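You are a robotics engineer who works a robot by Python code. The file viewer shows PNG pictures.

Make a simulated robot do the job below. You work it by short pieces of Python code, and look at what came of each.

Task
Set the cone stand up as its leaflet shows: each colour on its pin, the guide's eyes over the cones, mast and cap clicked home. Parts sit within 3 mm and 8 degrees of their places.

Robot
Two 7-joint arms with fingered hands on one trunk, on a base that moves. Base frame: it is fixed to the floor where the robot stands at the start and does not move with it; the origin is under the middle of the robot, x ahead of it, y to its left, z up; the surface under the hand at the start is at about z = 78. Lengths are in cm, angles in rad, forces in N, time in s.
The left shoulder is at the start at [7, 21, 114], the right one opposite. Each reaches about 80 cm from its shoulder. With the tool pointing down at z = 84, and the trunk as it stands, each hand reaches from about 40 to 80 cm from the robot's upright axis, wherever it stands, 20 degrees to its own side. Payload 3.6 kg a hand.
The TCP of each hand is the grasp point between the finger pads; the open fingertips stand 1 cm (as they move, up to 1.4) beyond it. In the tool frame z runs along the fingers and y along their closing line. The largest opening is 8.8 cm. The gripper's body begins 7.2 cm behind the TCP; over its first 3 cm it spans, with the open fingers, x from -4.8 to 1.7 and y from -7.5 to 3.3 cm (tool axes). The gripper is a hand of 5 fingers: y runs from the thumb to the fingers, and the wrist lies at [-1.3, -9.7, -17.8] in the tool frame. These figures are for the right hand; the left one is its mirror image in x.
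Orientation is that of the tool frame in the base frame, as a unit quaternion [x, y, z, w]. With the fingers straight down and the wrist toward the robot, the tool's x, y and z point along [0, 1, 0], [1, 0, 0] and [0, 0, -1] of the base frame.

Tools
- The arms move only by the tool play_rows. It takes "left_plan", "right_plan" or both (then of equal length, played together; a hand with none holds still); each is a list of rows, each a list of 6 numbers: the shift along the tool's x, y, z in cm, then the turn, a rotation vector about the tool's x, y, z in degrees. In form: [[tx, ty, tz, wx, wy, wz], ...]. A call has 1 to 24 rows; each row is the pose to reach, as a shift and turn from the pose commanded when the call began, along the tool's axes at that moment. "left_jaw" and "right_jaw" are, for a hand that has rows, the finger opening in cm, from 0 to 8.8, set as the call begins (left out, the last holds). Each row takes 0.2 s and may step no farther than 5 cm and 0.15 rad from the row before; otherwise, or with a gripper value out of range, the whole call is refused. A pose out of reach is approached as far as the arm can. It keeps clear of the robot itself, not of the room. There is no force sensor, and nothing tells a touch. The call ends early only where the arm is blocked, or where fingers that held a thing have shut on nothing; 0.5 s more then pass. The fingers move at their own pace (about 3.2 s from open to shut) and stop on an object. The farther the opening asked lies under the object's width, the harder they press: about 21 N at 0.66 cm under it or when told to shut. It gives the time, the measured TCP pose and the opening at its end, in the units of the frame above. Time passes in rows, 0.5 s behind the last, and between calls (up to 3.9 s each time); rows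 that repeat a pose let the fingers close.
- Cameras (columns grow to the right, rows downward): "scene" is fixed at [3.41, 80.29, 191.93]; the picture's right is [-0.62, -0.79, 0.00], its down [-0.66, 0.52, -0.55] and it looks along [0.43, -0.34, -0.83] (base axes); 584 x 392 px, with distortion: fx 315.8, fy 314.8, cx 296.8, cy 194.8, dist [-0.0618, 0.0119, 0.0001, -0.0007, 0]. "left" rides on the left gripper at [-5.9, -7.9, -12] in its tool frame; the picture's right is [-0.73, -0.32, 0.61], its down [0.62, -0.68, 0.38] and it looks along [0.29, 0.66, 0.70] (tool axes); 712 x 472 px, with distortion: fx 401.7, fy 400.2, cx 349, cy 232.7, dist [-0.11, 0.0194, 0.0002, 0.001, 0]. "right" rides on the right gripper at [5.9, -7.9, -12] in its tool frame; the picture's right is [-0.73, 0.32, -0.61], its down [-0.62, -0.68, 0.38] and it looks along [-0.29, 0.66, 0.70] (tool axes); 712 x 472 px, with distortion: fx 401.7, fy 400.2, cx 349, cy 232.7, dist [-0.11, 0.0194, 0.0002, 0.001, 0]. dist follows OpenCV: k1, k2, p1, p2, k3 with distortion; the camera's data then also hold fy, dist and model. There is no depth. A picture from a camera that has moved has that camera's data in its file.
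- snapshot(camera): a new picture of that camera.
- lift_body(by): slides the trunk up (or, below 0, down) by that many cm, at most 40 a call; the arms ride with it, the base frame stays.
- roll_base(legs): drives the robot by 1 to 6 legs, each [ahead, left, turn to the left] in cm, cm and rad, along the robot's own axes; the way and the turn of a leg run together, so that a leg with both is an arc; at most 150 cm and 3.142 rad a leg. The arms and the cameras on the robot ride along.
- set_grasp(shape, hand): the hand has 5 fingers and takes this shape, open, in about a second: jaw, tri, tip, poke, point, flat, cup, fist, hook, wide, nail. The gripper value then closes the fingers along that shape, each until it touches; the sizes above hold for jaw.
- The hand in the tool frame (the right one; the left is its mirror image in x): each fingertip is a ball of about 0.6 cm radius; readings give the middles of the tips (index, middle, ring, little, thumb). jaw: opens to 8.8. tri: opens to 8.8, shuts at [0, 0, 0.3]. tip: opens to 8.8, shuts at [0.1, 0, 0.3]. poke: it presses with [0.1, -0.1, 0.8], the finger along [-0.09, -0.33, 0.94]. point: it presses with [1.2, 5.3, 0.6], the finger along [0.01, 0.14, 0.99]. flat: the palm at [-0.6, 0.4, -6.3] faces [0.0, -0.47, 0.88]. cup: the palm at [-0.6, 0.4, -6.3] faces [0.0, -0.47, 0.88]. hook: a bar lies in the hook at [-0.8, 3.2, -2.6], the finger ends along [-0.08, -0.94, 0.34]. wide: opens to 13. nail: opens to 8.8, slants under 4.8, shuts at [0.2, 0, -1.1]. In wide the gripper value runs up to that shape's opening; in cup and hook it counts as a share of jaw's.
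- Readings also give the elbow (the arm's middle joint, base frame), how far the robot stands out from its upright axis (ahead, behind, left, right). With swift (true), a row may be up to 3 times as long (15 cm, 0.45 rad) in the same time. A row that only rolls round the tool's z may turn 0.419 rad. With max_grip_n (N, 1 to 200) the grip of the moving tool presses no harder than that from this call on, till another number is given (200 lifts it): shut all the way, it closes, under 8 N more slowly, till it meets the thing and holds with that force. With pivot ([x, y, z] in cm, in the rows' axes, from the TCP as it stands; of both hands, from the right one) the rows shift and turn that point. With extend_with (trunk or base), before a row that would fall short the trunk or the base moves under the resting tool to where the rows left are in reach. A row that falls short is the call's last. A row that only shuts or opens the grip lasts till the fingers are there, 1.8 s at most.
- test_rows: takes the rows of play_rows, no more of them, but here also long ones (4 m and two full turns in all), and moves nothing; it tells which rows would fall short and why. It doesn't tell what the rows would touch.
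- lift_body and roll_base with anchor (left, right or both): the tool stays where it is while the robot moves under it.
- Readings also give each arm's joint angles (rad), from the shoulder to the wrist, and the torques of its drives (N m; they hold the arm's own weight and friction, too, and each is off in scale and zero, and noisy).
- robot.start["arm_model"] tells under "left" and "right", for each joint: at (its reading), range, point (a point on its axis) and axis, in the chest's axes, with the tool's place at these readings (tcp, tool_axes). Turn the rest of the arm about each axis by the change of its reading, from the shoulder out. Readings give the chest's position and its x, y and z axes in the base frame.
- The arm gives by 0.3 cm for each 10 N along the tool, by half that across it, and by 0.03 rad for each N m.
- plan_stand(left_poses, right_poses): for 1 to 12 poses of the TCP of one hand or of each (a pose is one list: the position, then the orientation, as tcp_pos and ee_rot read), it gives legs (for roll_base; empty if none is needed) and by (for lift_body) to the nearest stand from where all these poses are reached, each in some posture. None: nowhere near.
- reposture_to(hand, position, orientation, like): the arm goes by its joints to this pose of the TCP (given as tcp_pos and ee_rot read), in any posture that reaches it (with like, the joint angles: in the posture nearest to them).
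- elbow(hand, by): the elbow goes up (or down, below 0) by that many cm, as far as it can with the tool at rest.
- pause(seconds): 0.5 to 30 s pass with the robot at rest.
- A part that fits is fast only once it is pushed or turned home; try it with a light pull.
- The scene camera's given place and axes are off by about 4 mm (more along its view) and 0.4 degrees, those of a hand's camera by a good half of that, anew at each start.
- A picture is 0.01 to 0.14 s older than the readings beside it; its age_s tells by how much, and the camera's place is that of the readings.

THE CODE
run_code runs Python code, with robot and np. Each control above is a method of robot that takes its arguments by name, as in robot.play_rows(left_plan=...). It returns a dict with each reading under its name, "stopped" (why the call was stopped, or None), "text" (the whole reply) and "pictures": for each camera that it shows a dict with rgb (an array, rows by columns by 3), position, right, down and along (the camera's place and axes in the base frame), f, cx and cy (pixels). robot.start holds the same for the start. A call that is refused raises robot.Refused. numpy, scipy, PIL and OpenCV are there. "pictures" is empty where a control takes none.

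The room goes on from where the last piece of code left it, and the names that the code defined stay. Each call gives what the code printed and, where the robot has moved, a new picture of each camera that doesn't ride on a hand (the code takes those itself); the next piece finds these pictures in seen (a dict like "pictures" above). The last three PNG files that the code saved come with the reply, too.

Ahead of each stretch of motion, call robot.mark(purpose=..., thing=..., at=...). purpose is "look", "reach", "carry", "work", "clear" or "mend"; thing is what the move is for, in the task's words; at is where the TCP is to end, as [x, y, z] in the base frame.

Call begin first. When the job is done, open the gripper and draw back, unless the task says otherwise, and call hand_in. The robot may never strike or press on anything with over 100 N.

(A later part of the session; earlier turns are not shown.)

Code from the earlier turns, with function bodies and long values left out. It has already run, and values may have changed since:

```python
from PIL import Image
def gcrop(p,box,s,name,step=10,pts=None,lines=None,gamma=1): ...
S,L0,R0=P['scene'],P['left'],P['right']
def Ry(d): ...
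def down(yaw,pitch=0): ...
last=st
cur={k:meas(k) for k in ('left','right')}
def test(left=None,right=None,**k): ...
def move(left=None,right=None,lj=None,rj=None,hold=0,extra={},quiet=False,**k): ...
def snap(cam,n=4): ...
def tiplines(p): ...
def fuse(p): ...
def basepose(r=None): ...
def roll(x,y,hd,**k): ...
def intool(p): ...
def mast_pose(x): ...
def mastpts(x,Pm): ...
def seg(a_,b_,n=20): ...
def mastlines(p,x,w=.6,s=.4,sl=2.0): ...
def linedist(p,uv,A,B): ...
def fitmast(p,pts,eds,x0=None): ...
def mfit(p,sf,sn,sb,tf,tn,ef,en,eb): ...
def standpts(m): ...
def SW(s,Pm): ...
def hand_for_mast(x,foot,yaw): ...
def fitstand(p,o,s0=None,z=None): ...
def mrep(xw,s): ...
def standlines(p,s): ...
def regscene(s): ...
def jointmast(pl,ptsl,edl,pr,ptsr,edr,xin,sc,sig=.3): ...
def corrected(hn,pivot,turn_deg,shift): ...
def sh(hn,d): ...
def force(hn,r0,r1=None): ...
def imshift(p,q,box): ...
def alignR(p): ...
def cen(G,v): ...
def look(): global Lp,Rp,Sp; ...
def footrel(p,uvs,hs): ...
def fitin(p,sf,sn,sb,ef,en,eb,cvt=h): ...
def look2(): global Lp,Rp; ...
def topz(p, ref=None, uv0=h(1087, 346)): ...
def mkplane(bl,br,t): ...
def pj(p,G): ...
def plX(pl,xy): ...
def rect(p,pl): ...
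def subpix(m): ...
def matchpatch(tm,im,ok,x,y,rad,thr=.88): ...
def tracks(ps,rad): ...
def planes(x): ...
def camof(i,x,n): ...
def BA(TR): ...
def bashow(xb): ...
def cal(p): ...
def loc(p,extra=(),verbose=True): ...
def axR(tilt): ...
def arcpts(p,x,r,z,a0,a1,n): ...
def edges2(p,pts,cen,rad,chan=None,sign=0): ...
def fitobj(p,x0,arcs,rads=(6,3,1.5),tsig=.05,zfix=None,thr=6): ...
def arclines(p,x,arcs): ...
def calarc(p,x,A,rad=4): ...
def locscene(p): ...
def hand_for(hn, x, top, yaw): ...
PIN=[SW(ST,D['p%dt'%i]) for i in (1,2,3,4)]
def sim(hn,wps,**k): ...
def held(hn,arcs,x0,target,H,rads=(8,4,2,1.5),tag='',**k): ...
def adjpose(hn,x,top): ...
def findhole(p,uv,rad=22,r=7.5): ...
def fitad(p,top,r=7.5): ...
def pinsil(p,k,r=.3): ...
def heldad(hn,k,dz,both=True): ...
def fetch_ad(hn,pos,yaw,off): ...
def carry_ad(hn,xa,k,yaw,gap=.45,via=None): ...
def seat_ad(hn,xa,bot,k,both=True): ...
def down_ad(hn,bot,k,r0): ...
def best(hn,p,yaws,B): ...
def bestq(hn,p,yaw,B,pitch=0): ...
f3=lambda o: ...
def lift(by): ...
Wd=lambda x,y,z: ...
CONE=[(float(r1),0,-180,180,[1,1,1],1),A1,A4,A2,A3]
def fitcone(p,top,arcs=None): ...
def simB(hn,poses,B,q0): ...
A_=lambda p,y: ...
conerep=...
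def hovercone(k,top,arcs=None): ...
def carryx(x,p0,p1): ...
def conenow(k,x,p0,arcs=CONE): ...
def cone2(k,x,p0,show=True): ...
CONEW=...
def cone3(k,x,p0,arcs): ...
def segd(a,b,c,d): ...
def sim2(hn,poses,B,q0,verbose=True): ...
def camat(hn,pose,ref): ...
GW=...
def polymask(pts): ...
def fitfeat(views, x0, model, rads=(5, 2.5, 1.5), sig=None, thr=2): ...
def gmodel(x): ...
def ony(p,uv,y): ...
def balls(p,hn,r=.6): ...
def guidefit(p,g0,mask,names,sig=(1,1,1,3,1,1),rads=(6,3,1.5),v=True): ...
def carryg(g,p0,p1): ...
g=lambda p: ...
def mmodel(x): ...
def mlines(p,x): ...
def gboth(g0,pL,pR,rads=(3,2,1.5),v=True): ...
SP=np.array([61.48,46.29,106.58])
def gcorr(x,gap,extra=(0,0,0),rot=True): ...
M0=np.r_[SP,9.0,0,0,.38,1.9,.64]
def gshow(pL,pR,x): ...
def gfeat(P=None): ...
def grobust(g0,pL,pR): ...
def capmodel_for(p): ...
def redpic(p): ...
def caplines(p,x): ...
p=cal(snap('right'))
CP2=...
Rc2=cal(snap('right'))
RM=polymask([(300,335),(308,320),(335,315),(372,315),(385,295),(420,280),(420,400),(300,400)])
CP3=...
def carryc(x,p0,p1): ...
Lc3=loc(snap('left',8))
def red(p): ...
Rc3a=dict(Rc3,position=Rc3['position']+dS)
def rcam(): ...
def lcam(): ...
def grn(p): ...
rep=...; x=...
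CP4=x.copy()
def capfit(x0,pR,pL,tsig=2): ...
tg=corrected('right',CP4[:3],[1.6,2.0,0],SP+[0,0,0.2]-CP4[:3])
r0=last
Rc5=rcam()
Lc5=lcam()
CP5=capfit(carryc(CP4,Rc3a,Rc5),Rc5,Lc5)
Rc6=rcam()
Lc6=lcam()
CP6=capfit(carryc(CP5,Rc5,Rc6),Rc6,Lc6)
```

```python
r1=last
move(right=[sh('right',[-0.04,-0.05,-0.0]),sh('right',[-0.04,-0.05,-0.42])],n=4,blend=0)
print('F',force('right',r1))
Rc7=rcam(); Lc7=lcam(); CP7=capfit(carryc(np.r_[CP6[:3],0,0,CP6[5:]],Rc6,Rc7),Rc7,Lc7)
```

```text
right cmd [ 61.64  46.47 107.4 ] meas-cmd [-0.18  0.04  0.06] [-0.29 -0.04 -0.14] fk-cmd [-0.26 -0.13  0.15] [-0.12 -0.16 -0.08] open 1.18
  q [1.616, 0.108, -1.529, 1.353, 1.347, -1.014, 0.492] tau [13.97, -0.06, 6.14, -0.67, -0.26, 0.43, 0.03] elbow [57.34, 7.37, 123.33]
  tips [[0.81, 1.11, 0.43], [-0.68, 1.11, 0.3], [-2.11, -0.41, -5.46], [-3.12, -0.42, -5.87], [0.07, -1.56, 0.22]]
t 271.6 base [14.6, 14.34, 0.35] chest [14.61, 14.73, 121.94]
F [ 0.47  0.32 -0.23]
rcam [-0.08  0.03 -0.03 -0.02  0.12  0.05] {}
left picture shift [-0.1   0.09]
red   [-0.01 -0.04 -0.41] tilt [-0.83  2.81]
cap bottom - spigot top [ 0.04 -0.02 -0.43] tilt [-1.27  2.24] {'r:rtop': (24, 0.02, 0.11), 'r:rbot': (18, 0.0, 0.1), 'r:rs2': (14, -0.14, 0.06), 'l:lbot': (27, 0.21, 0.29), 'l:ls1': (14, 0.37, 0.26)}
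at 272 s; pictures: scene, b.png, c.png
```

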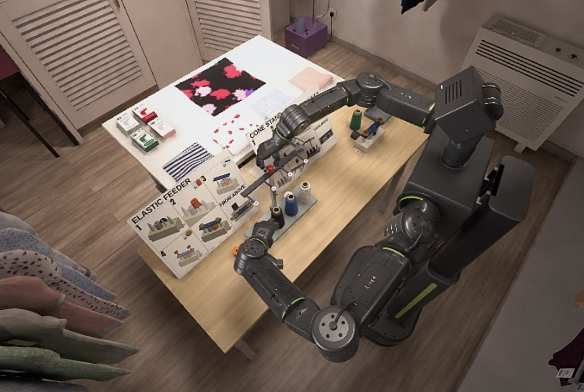

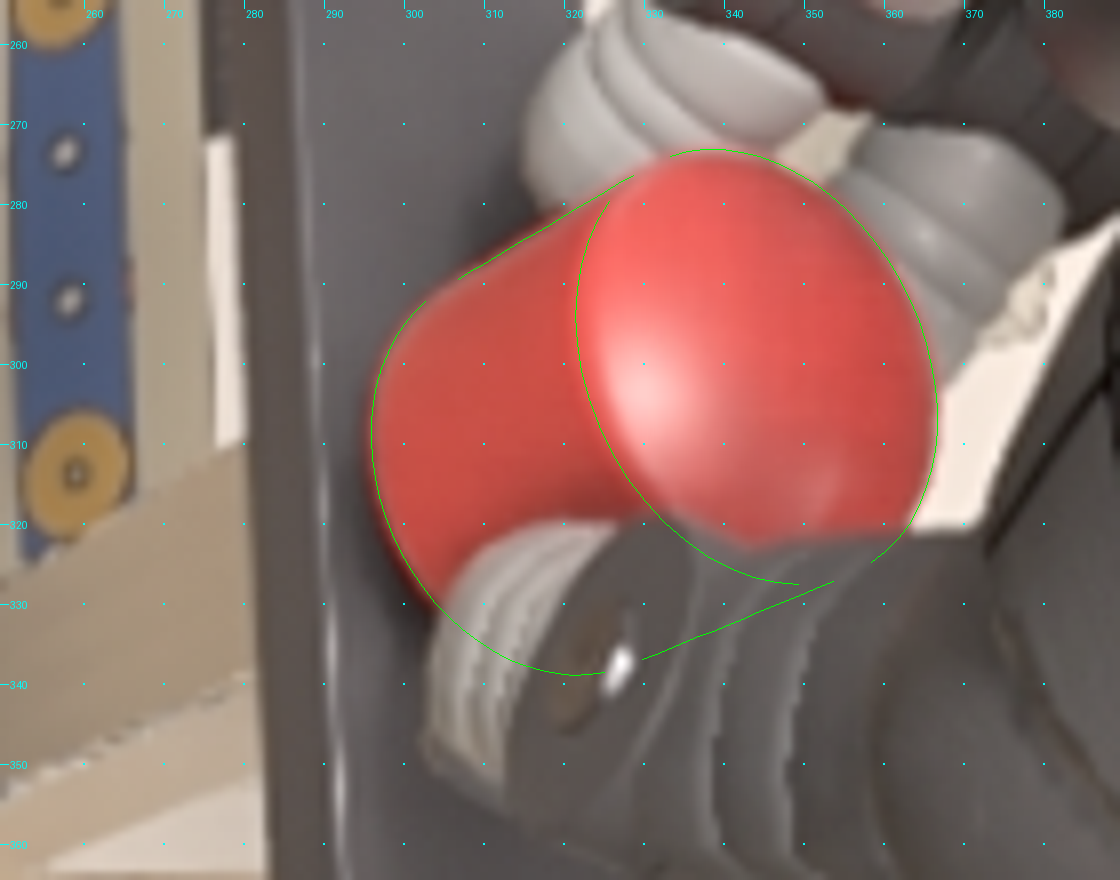

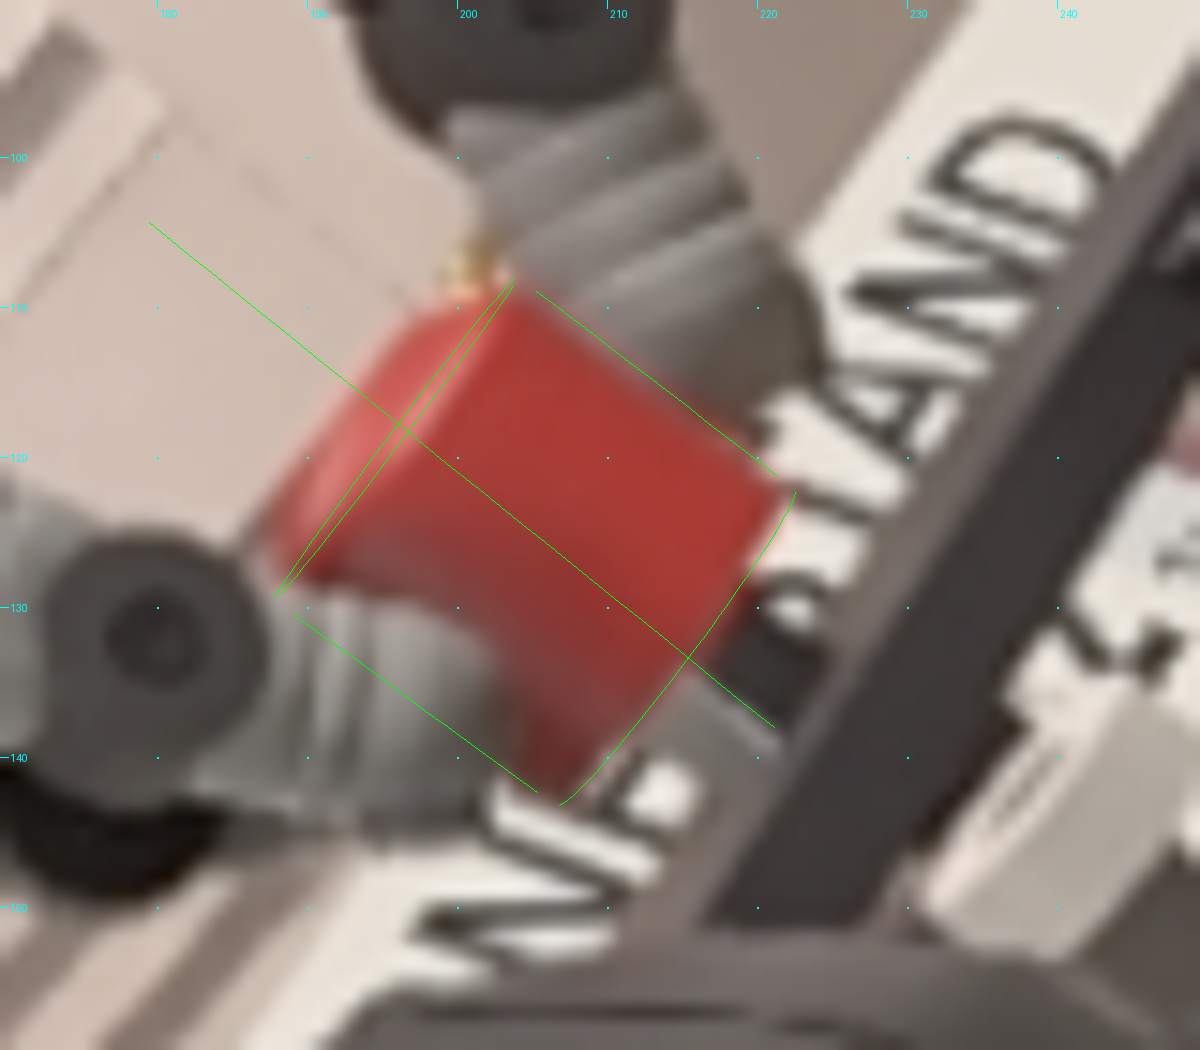

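```python
robot.mark(purpose='work',thing='cap',at=[61.6,46.5,106.4])
r1=last
move(right=[sh('right',[0,0,-0.95])],n=5,extra={'max_grip_n':16})
print('F',force('right',r1))
Rc8=rcam(); Lc8=lcam(); CP8=capfit(carryc(np.r_[CP7[:3],0,0,CP7[5:]],Rc7,Rc8),Rc8,Lc8)
```

```text
right cmd [ 61.64  46.47 106.45] meas-cmd [-0.33  0.14  0.25] [-0.17 -0.06 -0.15] fk-cmd [-0.16 -0.21  0.46] [ 0.12 -0.28 -0.08] open 1.1
  q [1.604, 0.108, -1.534, 1.354, 1.333, -1.002, 0.496] tau [11.86, -0.76, 4.34, -0.96, -0.24, 0.12, -0.03] elbow [57.03, 7.33, 122.84]
  tips [[0.75, 1.14, 0.34], [-0.7, 1.02, 0.23], [-2.11, -0.41, -5.46], [-3.12, -0.42, -5.87], [0.0, -1.49, 0.22]]
t 273.0 base [14.6, 14.34, 0.35] chest [14.67, 14.56, 121.89]
F [ 0.54  1.08 -4.93]
rcam [-0.06 -0.    0.08 -0.17  0.18  0.1 ] {}
left picture shift [-0.08  0.41]
red   [ 0.01  0.09 -1.03] tilt [ 2.33 -1.73]
cap bottom - spigot top [-0.01  0.06 -1.  ] tilt [-0.12  0.69] {'r:rtop': (23, 0.0, 0.19), 'r:rbot': (18, -0.15, 0.15), 'r:rs2': (14, -0.1, 0.11), 'l:lbot': (29, 0.04, 0.13), 'l:ls1': (14, 0.43, 0.13)}
at 273 s; pictures: scene, b.png, c.png
```

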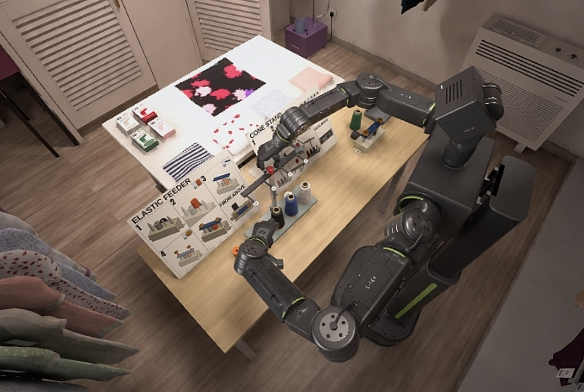

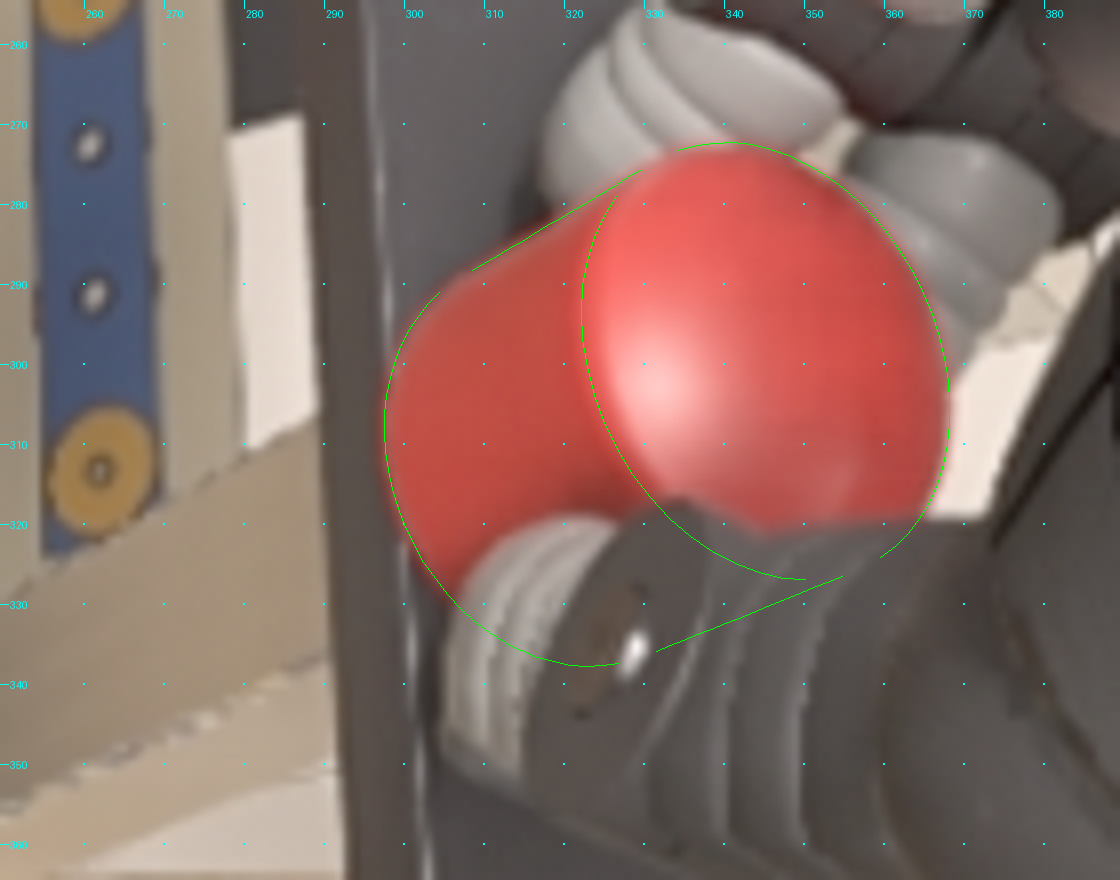

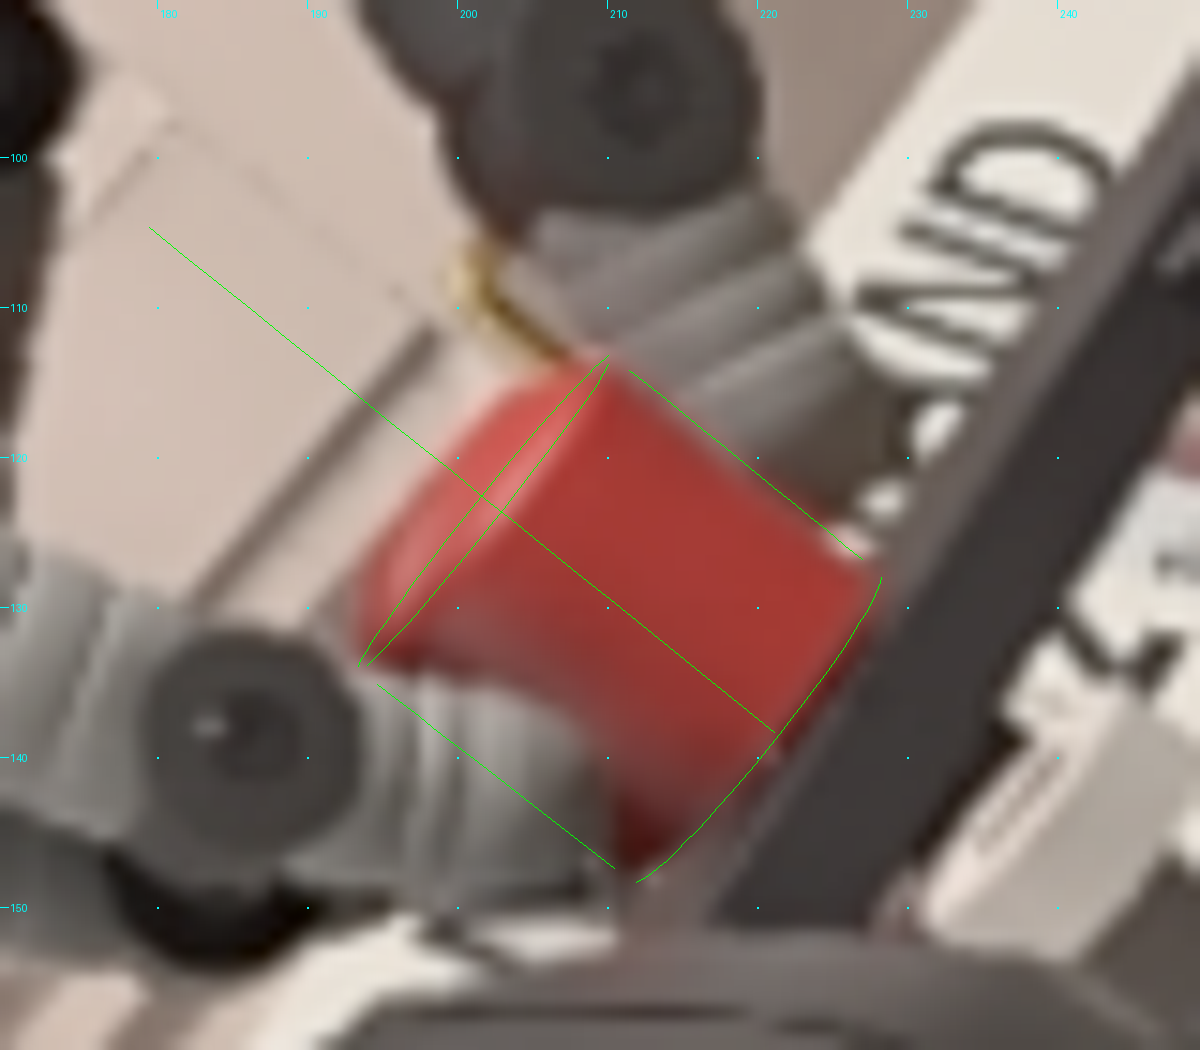

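```python
move(right=[sh('right',[0,0,-0.5])],n=3,hold=1)
print('F',force('right',r1))
Rc9=rcam(); Lc9=lcam(); CP9=capfit(np.r_[CP8[:3],0,0,CP8[5:]],Rc9,Lc9)
gcrop(Lc9,(170,90,250,160),15,'a.png',10,gamma=.7)
```

```text
right cmd [ 61.64  46.47 105.95] meas-cmd [-0.27  0.03  0.63] [ 0.01 -0.33 -0.04] fk-cmd [-0.36 -0.31  0.74] [ 0.31 -0.22 -0.08] open 1.1
  q [1.597, 0.108, -1.534, 1.353, 1.328, -0.997, 0.496] tau [8.65, -0.53, 2.02, -0.81, -0.11, -0.3, -0.07] elbow [57.45, 7.26, 122.9]
  tips [[0.94, 0.99, 0.38], [-0.72, 0.96, 0.23], [-2.11, -0.41, -5.46], [-3.12, -0.42, -5.87], [-0.02, -1.62, 0.21]]
t 273.9 base [14.6, 14.34, 0.35] chest [14.44, 14.4, 121.89]
F [  0.58   2.04 -11.16]
rcam [-0.04 -0.04  0.03 -0.16  0.11  0.17] {}
left picture shift [-0.13  0.91]
red   [ 0.01  0.05 -1.17] tilt [ 2.33 -0.57]
cap bottom - spigot top [ 0.01  0.03 -1.18] tilt [-0.26  1.78] {'r:rtop': (24, 0.02, 0.18), 'r:rbot': (18, -0.03, 0.18), 'r:rs2': (14, -0.15, 0.13), 'l:lbot': (22, 0.07, 0.17), 'l:ls1': (14, 0.18, 0.12)}
at 274 s; pictures: scene, b.png, c.png, a.png
```

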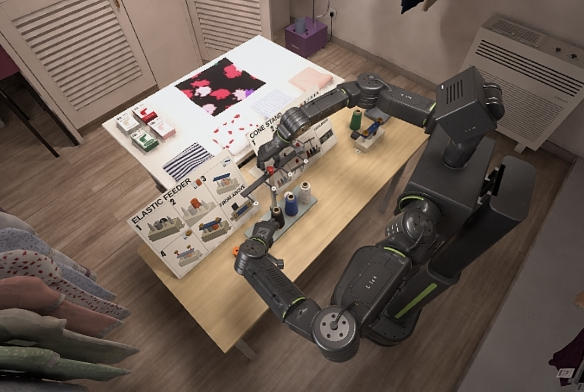

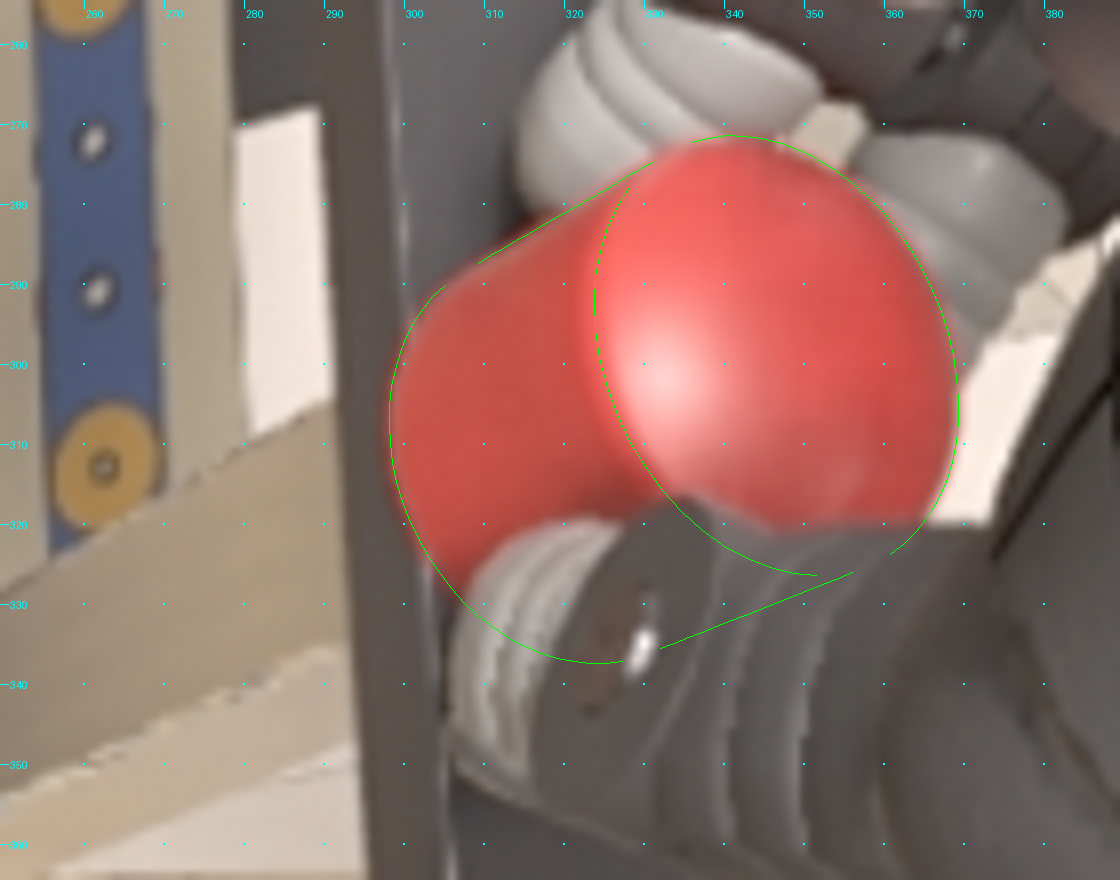

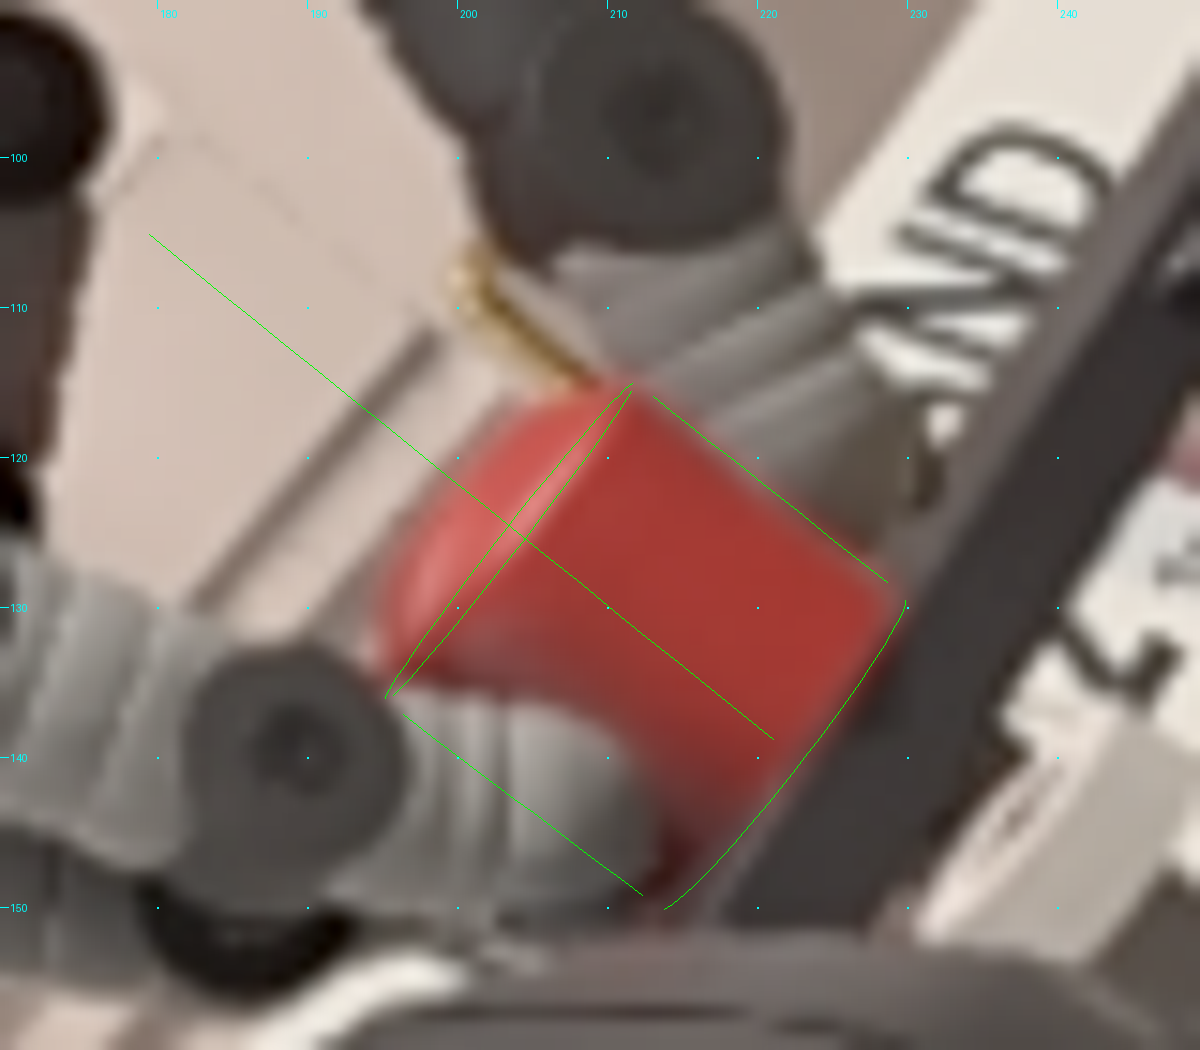

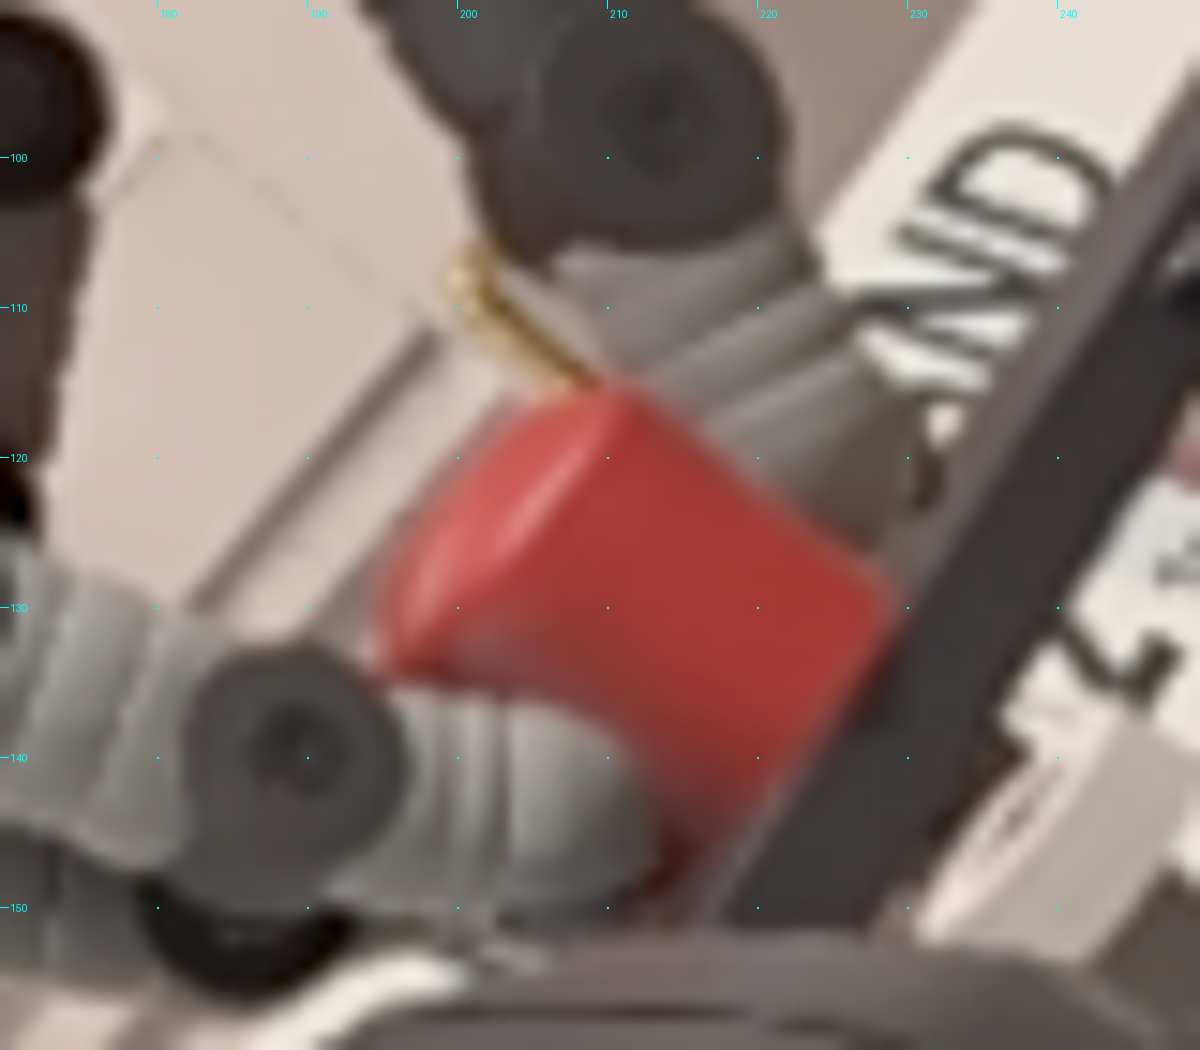

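```python
c=cur['right'][0]
move(right=[sh('right',[0,0,106.97-c[2]])],n=4)
print('F',force('right',r1))
Rc10=rcam(); Lc10=lcam(); CP10=capfit(np.r_[CP9[:3],0,0,CP9[5:]],Rc10,Lc10)
gcrop(Lc10,(170,90,250,160),15,'a.png',10,gamma=.7)
```

```text
right cmd [ 61.64  46.47 106.97] meas-cmd [-0.3   0.18 -0.31] [-0.28 -0.04 -0.03] fk-cmd [-0.25 -0.18 -0.  ] [-0.15 -0.12  0.  ] open 1.06
  q [1.602, 0.108, -1.531, 1.358, 1.332, -1.009, 0.497] tau [16.16, -0.17, 7.96, -0.59, -0.45, 1.17, 0.11] elbow [57.3, 7.22, 123.03]
  tips [[0.94, 0.99, 0.38], [-0.78, 0.9, 0.29], [-2.11, -0.41, -5.46], [-3.12, -0.42, -5.87], [-0.02, -1.62, 0.21]]
t 275.3 base [14.6, 14.34, 0.35] chest [14.75, 14.66, 122.04]
F [0.41 2.06 4.01]
rcam [-0.03 -0.11  0.03 -0.08  0.14  0.  ] {}
left picture shift [0.08 0.15]
red   [ 0.    0.04 -1.15] tilt [ 2.7  -1.64]
cap bottom - spigot top [-0.    0.02 -1.13] tilt [ 0.75 -0.05] {'r:rtop': (23, -0.03, 0.1), 'r:rbot': (18, -0.05, 0.06), 'r:rs2': (14, -0.12, 0.1), 'l:lbot': (30, 0.03, 0.31), 'l:ls1': (14, 0.18, 0.2)}
at 275 s; pictures: scene, b.png, c.png, a.png
```

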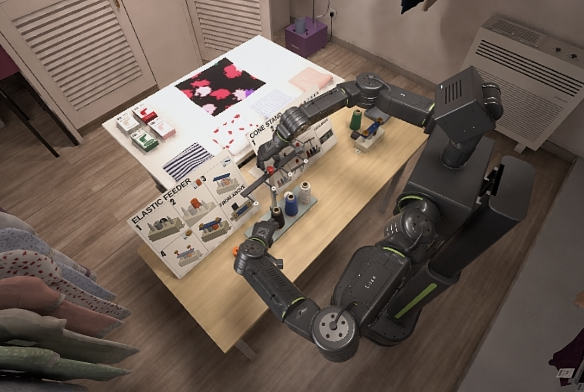

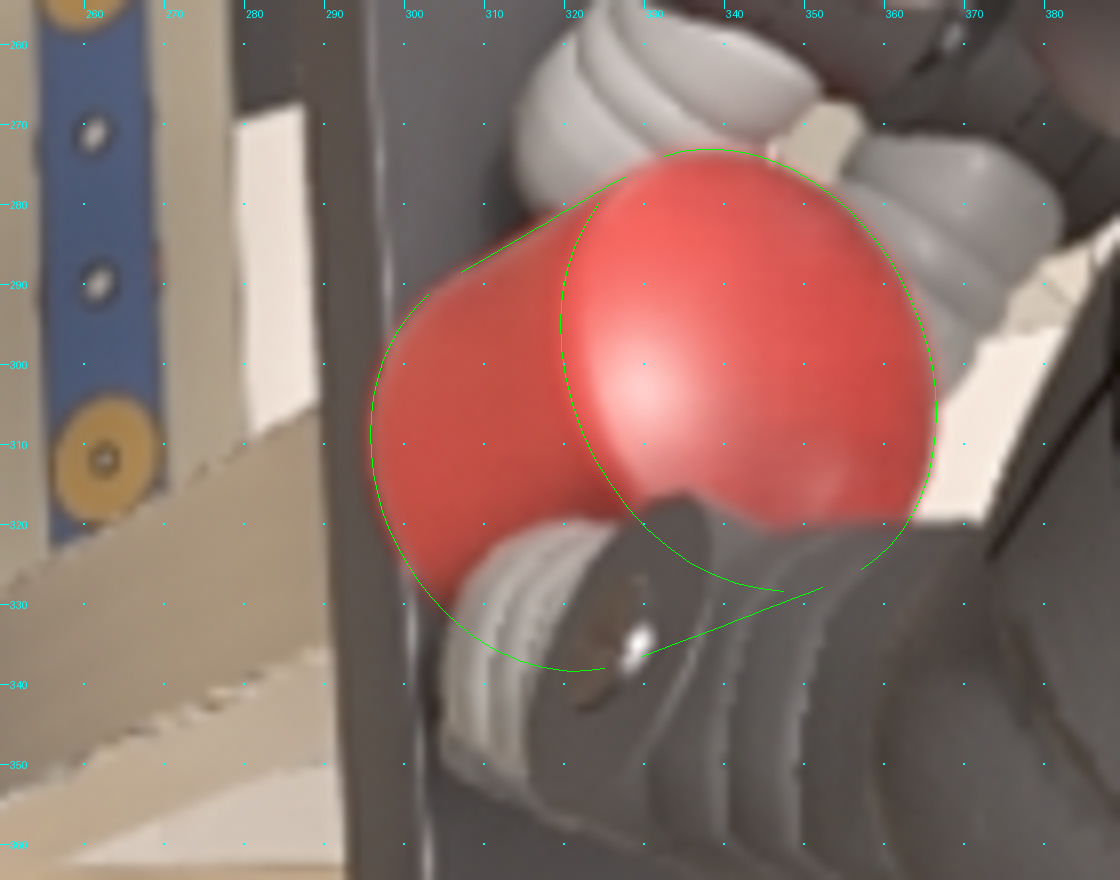

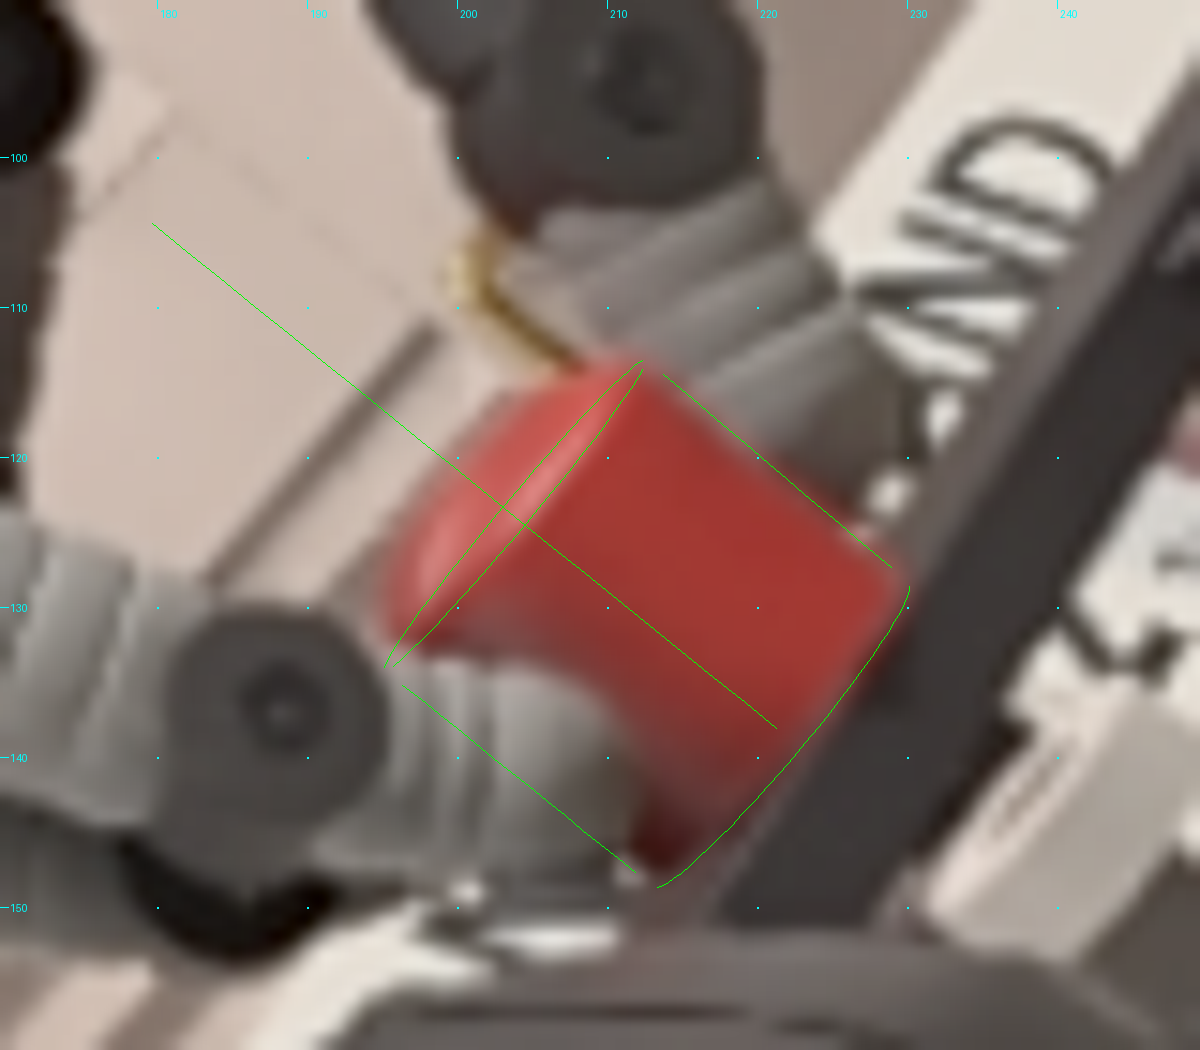

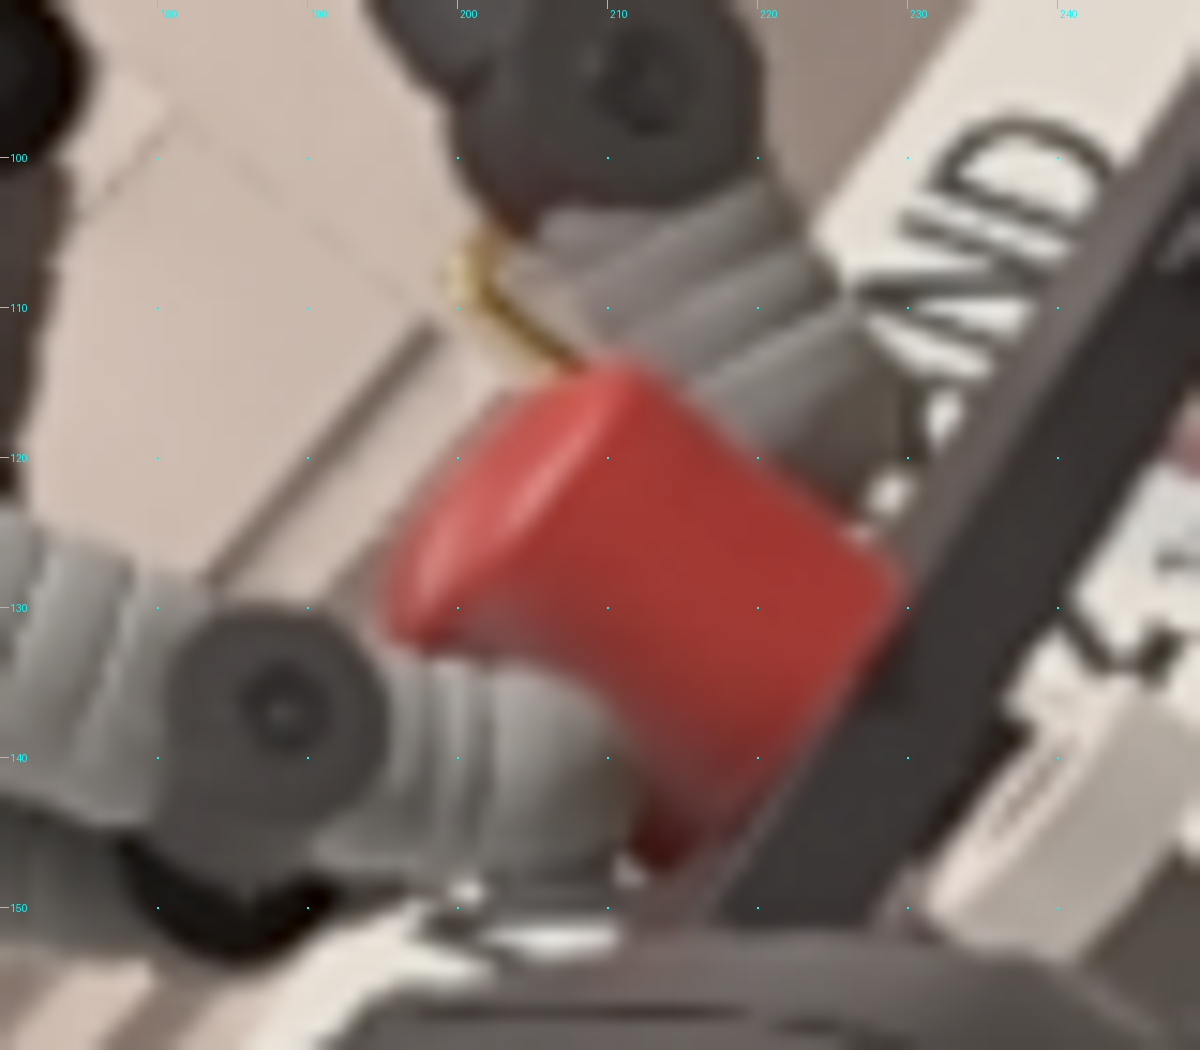

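```python
robot.mark(purpose='clear',thing='cap',at=[50,22,108])
move(right=[sh('right',[0,0,-0.22])],n=1,rj=4.5,hold=7,quiet=True)
print(last['right_opening'],'F',force('right',r1))
c=cur['right'][0]
wr=[(c+[0,0,6],cur['right'][1]),A_([55,32,113],58),A_([52,20,108],50)]
wl=[(np.array([37,66,103.]),down(-52,16))]
r=test(left=wl,right=wr,blend=2)
if last['right_opening']>3.8 and 'every row is in reach' in r['text']:
    move(left=wl,right=wr,blend=2,v=3)
Lf1=loc(snap('left',8)); Rf1=loc(snap('right',8))
gcrop(Lf1,(100,0,620,400),2.6,'a.png',100); gcrop(Rf1,(0,0,712,472),2,'b.png',100)
for k,(nm,arcs) in enumerate((('red',CONE),('black',CONE),('blue',CONE),('white',CONEW))):
    x,E,e=fitobj(Lf1,np.r_[PIN[k][:2],91.18,0,0],arcs,rads=(3,2,1.5),thr=3,zfix=91.18,tsig=.003); print(nm,e,end=' '); conerep(x,k)
Sf=snap('scene'); Image.fromarray(np.vstack([S['rgb'][70:310,120:460],Sf['rgb'][70:310,120:460]])).resize((1020,1440),Image.BICUBIC).save('c.png')
```

```text
4.44 F [-0.76 -0.65  0.71]
12 rows: right hand would fall short: row 12 (row 12: joint 4 at its end (1 is at the shoulder); short by 0.5 cm and 0.0 rad; the last pose is in reach with the trunk moved by -5.0 cm; with extend_with the robot looks for a place from which the rows are in reach)
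left fingertips at the last pose, as now bent (base frame): [[37.4, 63.6, 103.4], [38.6, 64.5, 103.4], [36.9, 68.9, 107.2], [37.5, 69.5, 107.8], [34.8, 68.1, 101.9]]
right fingertips at the last pose, as now bent (base frame): [[52.9, 22.8, 107.7], [54.1, 21.8, 107.7], [52.9, 18.3, 112.7], [53.7, 17.6, 113.3], [49.9, 17.9, 107.8]]
loc 50 marks, px 0.09 shift [0.06 0.14 0.04] [0.17 0.08 0.04]
loc: no marks
red (0.1, 92) bottom-pin [-0.01 -0.06] z 80.18 tilt [ 0.09 -0.03]
black (0.12, 140) bottom-pin [ 0.04 -0.06] z 80.18 tilt [ 0.12 -0.  ]
blue (0.13, 143) bottom-pin [0.01 0.06] z 80.18 tilt [0.05 0.04]
white (0.18, 165) bottom-pin [-0.08  0.08] z 80.18 tilt [0.19 0.08]
at 277 s; pictures: scene, a.png, b.png, c.png
```

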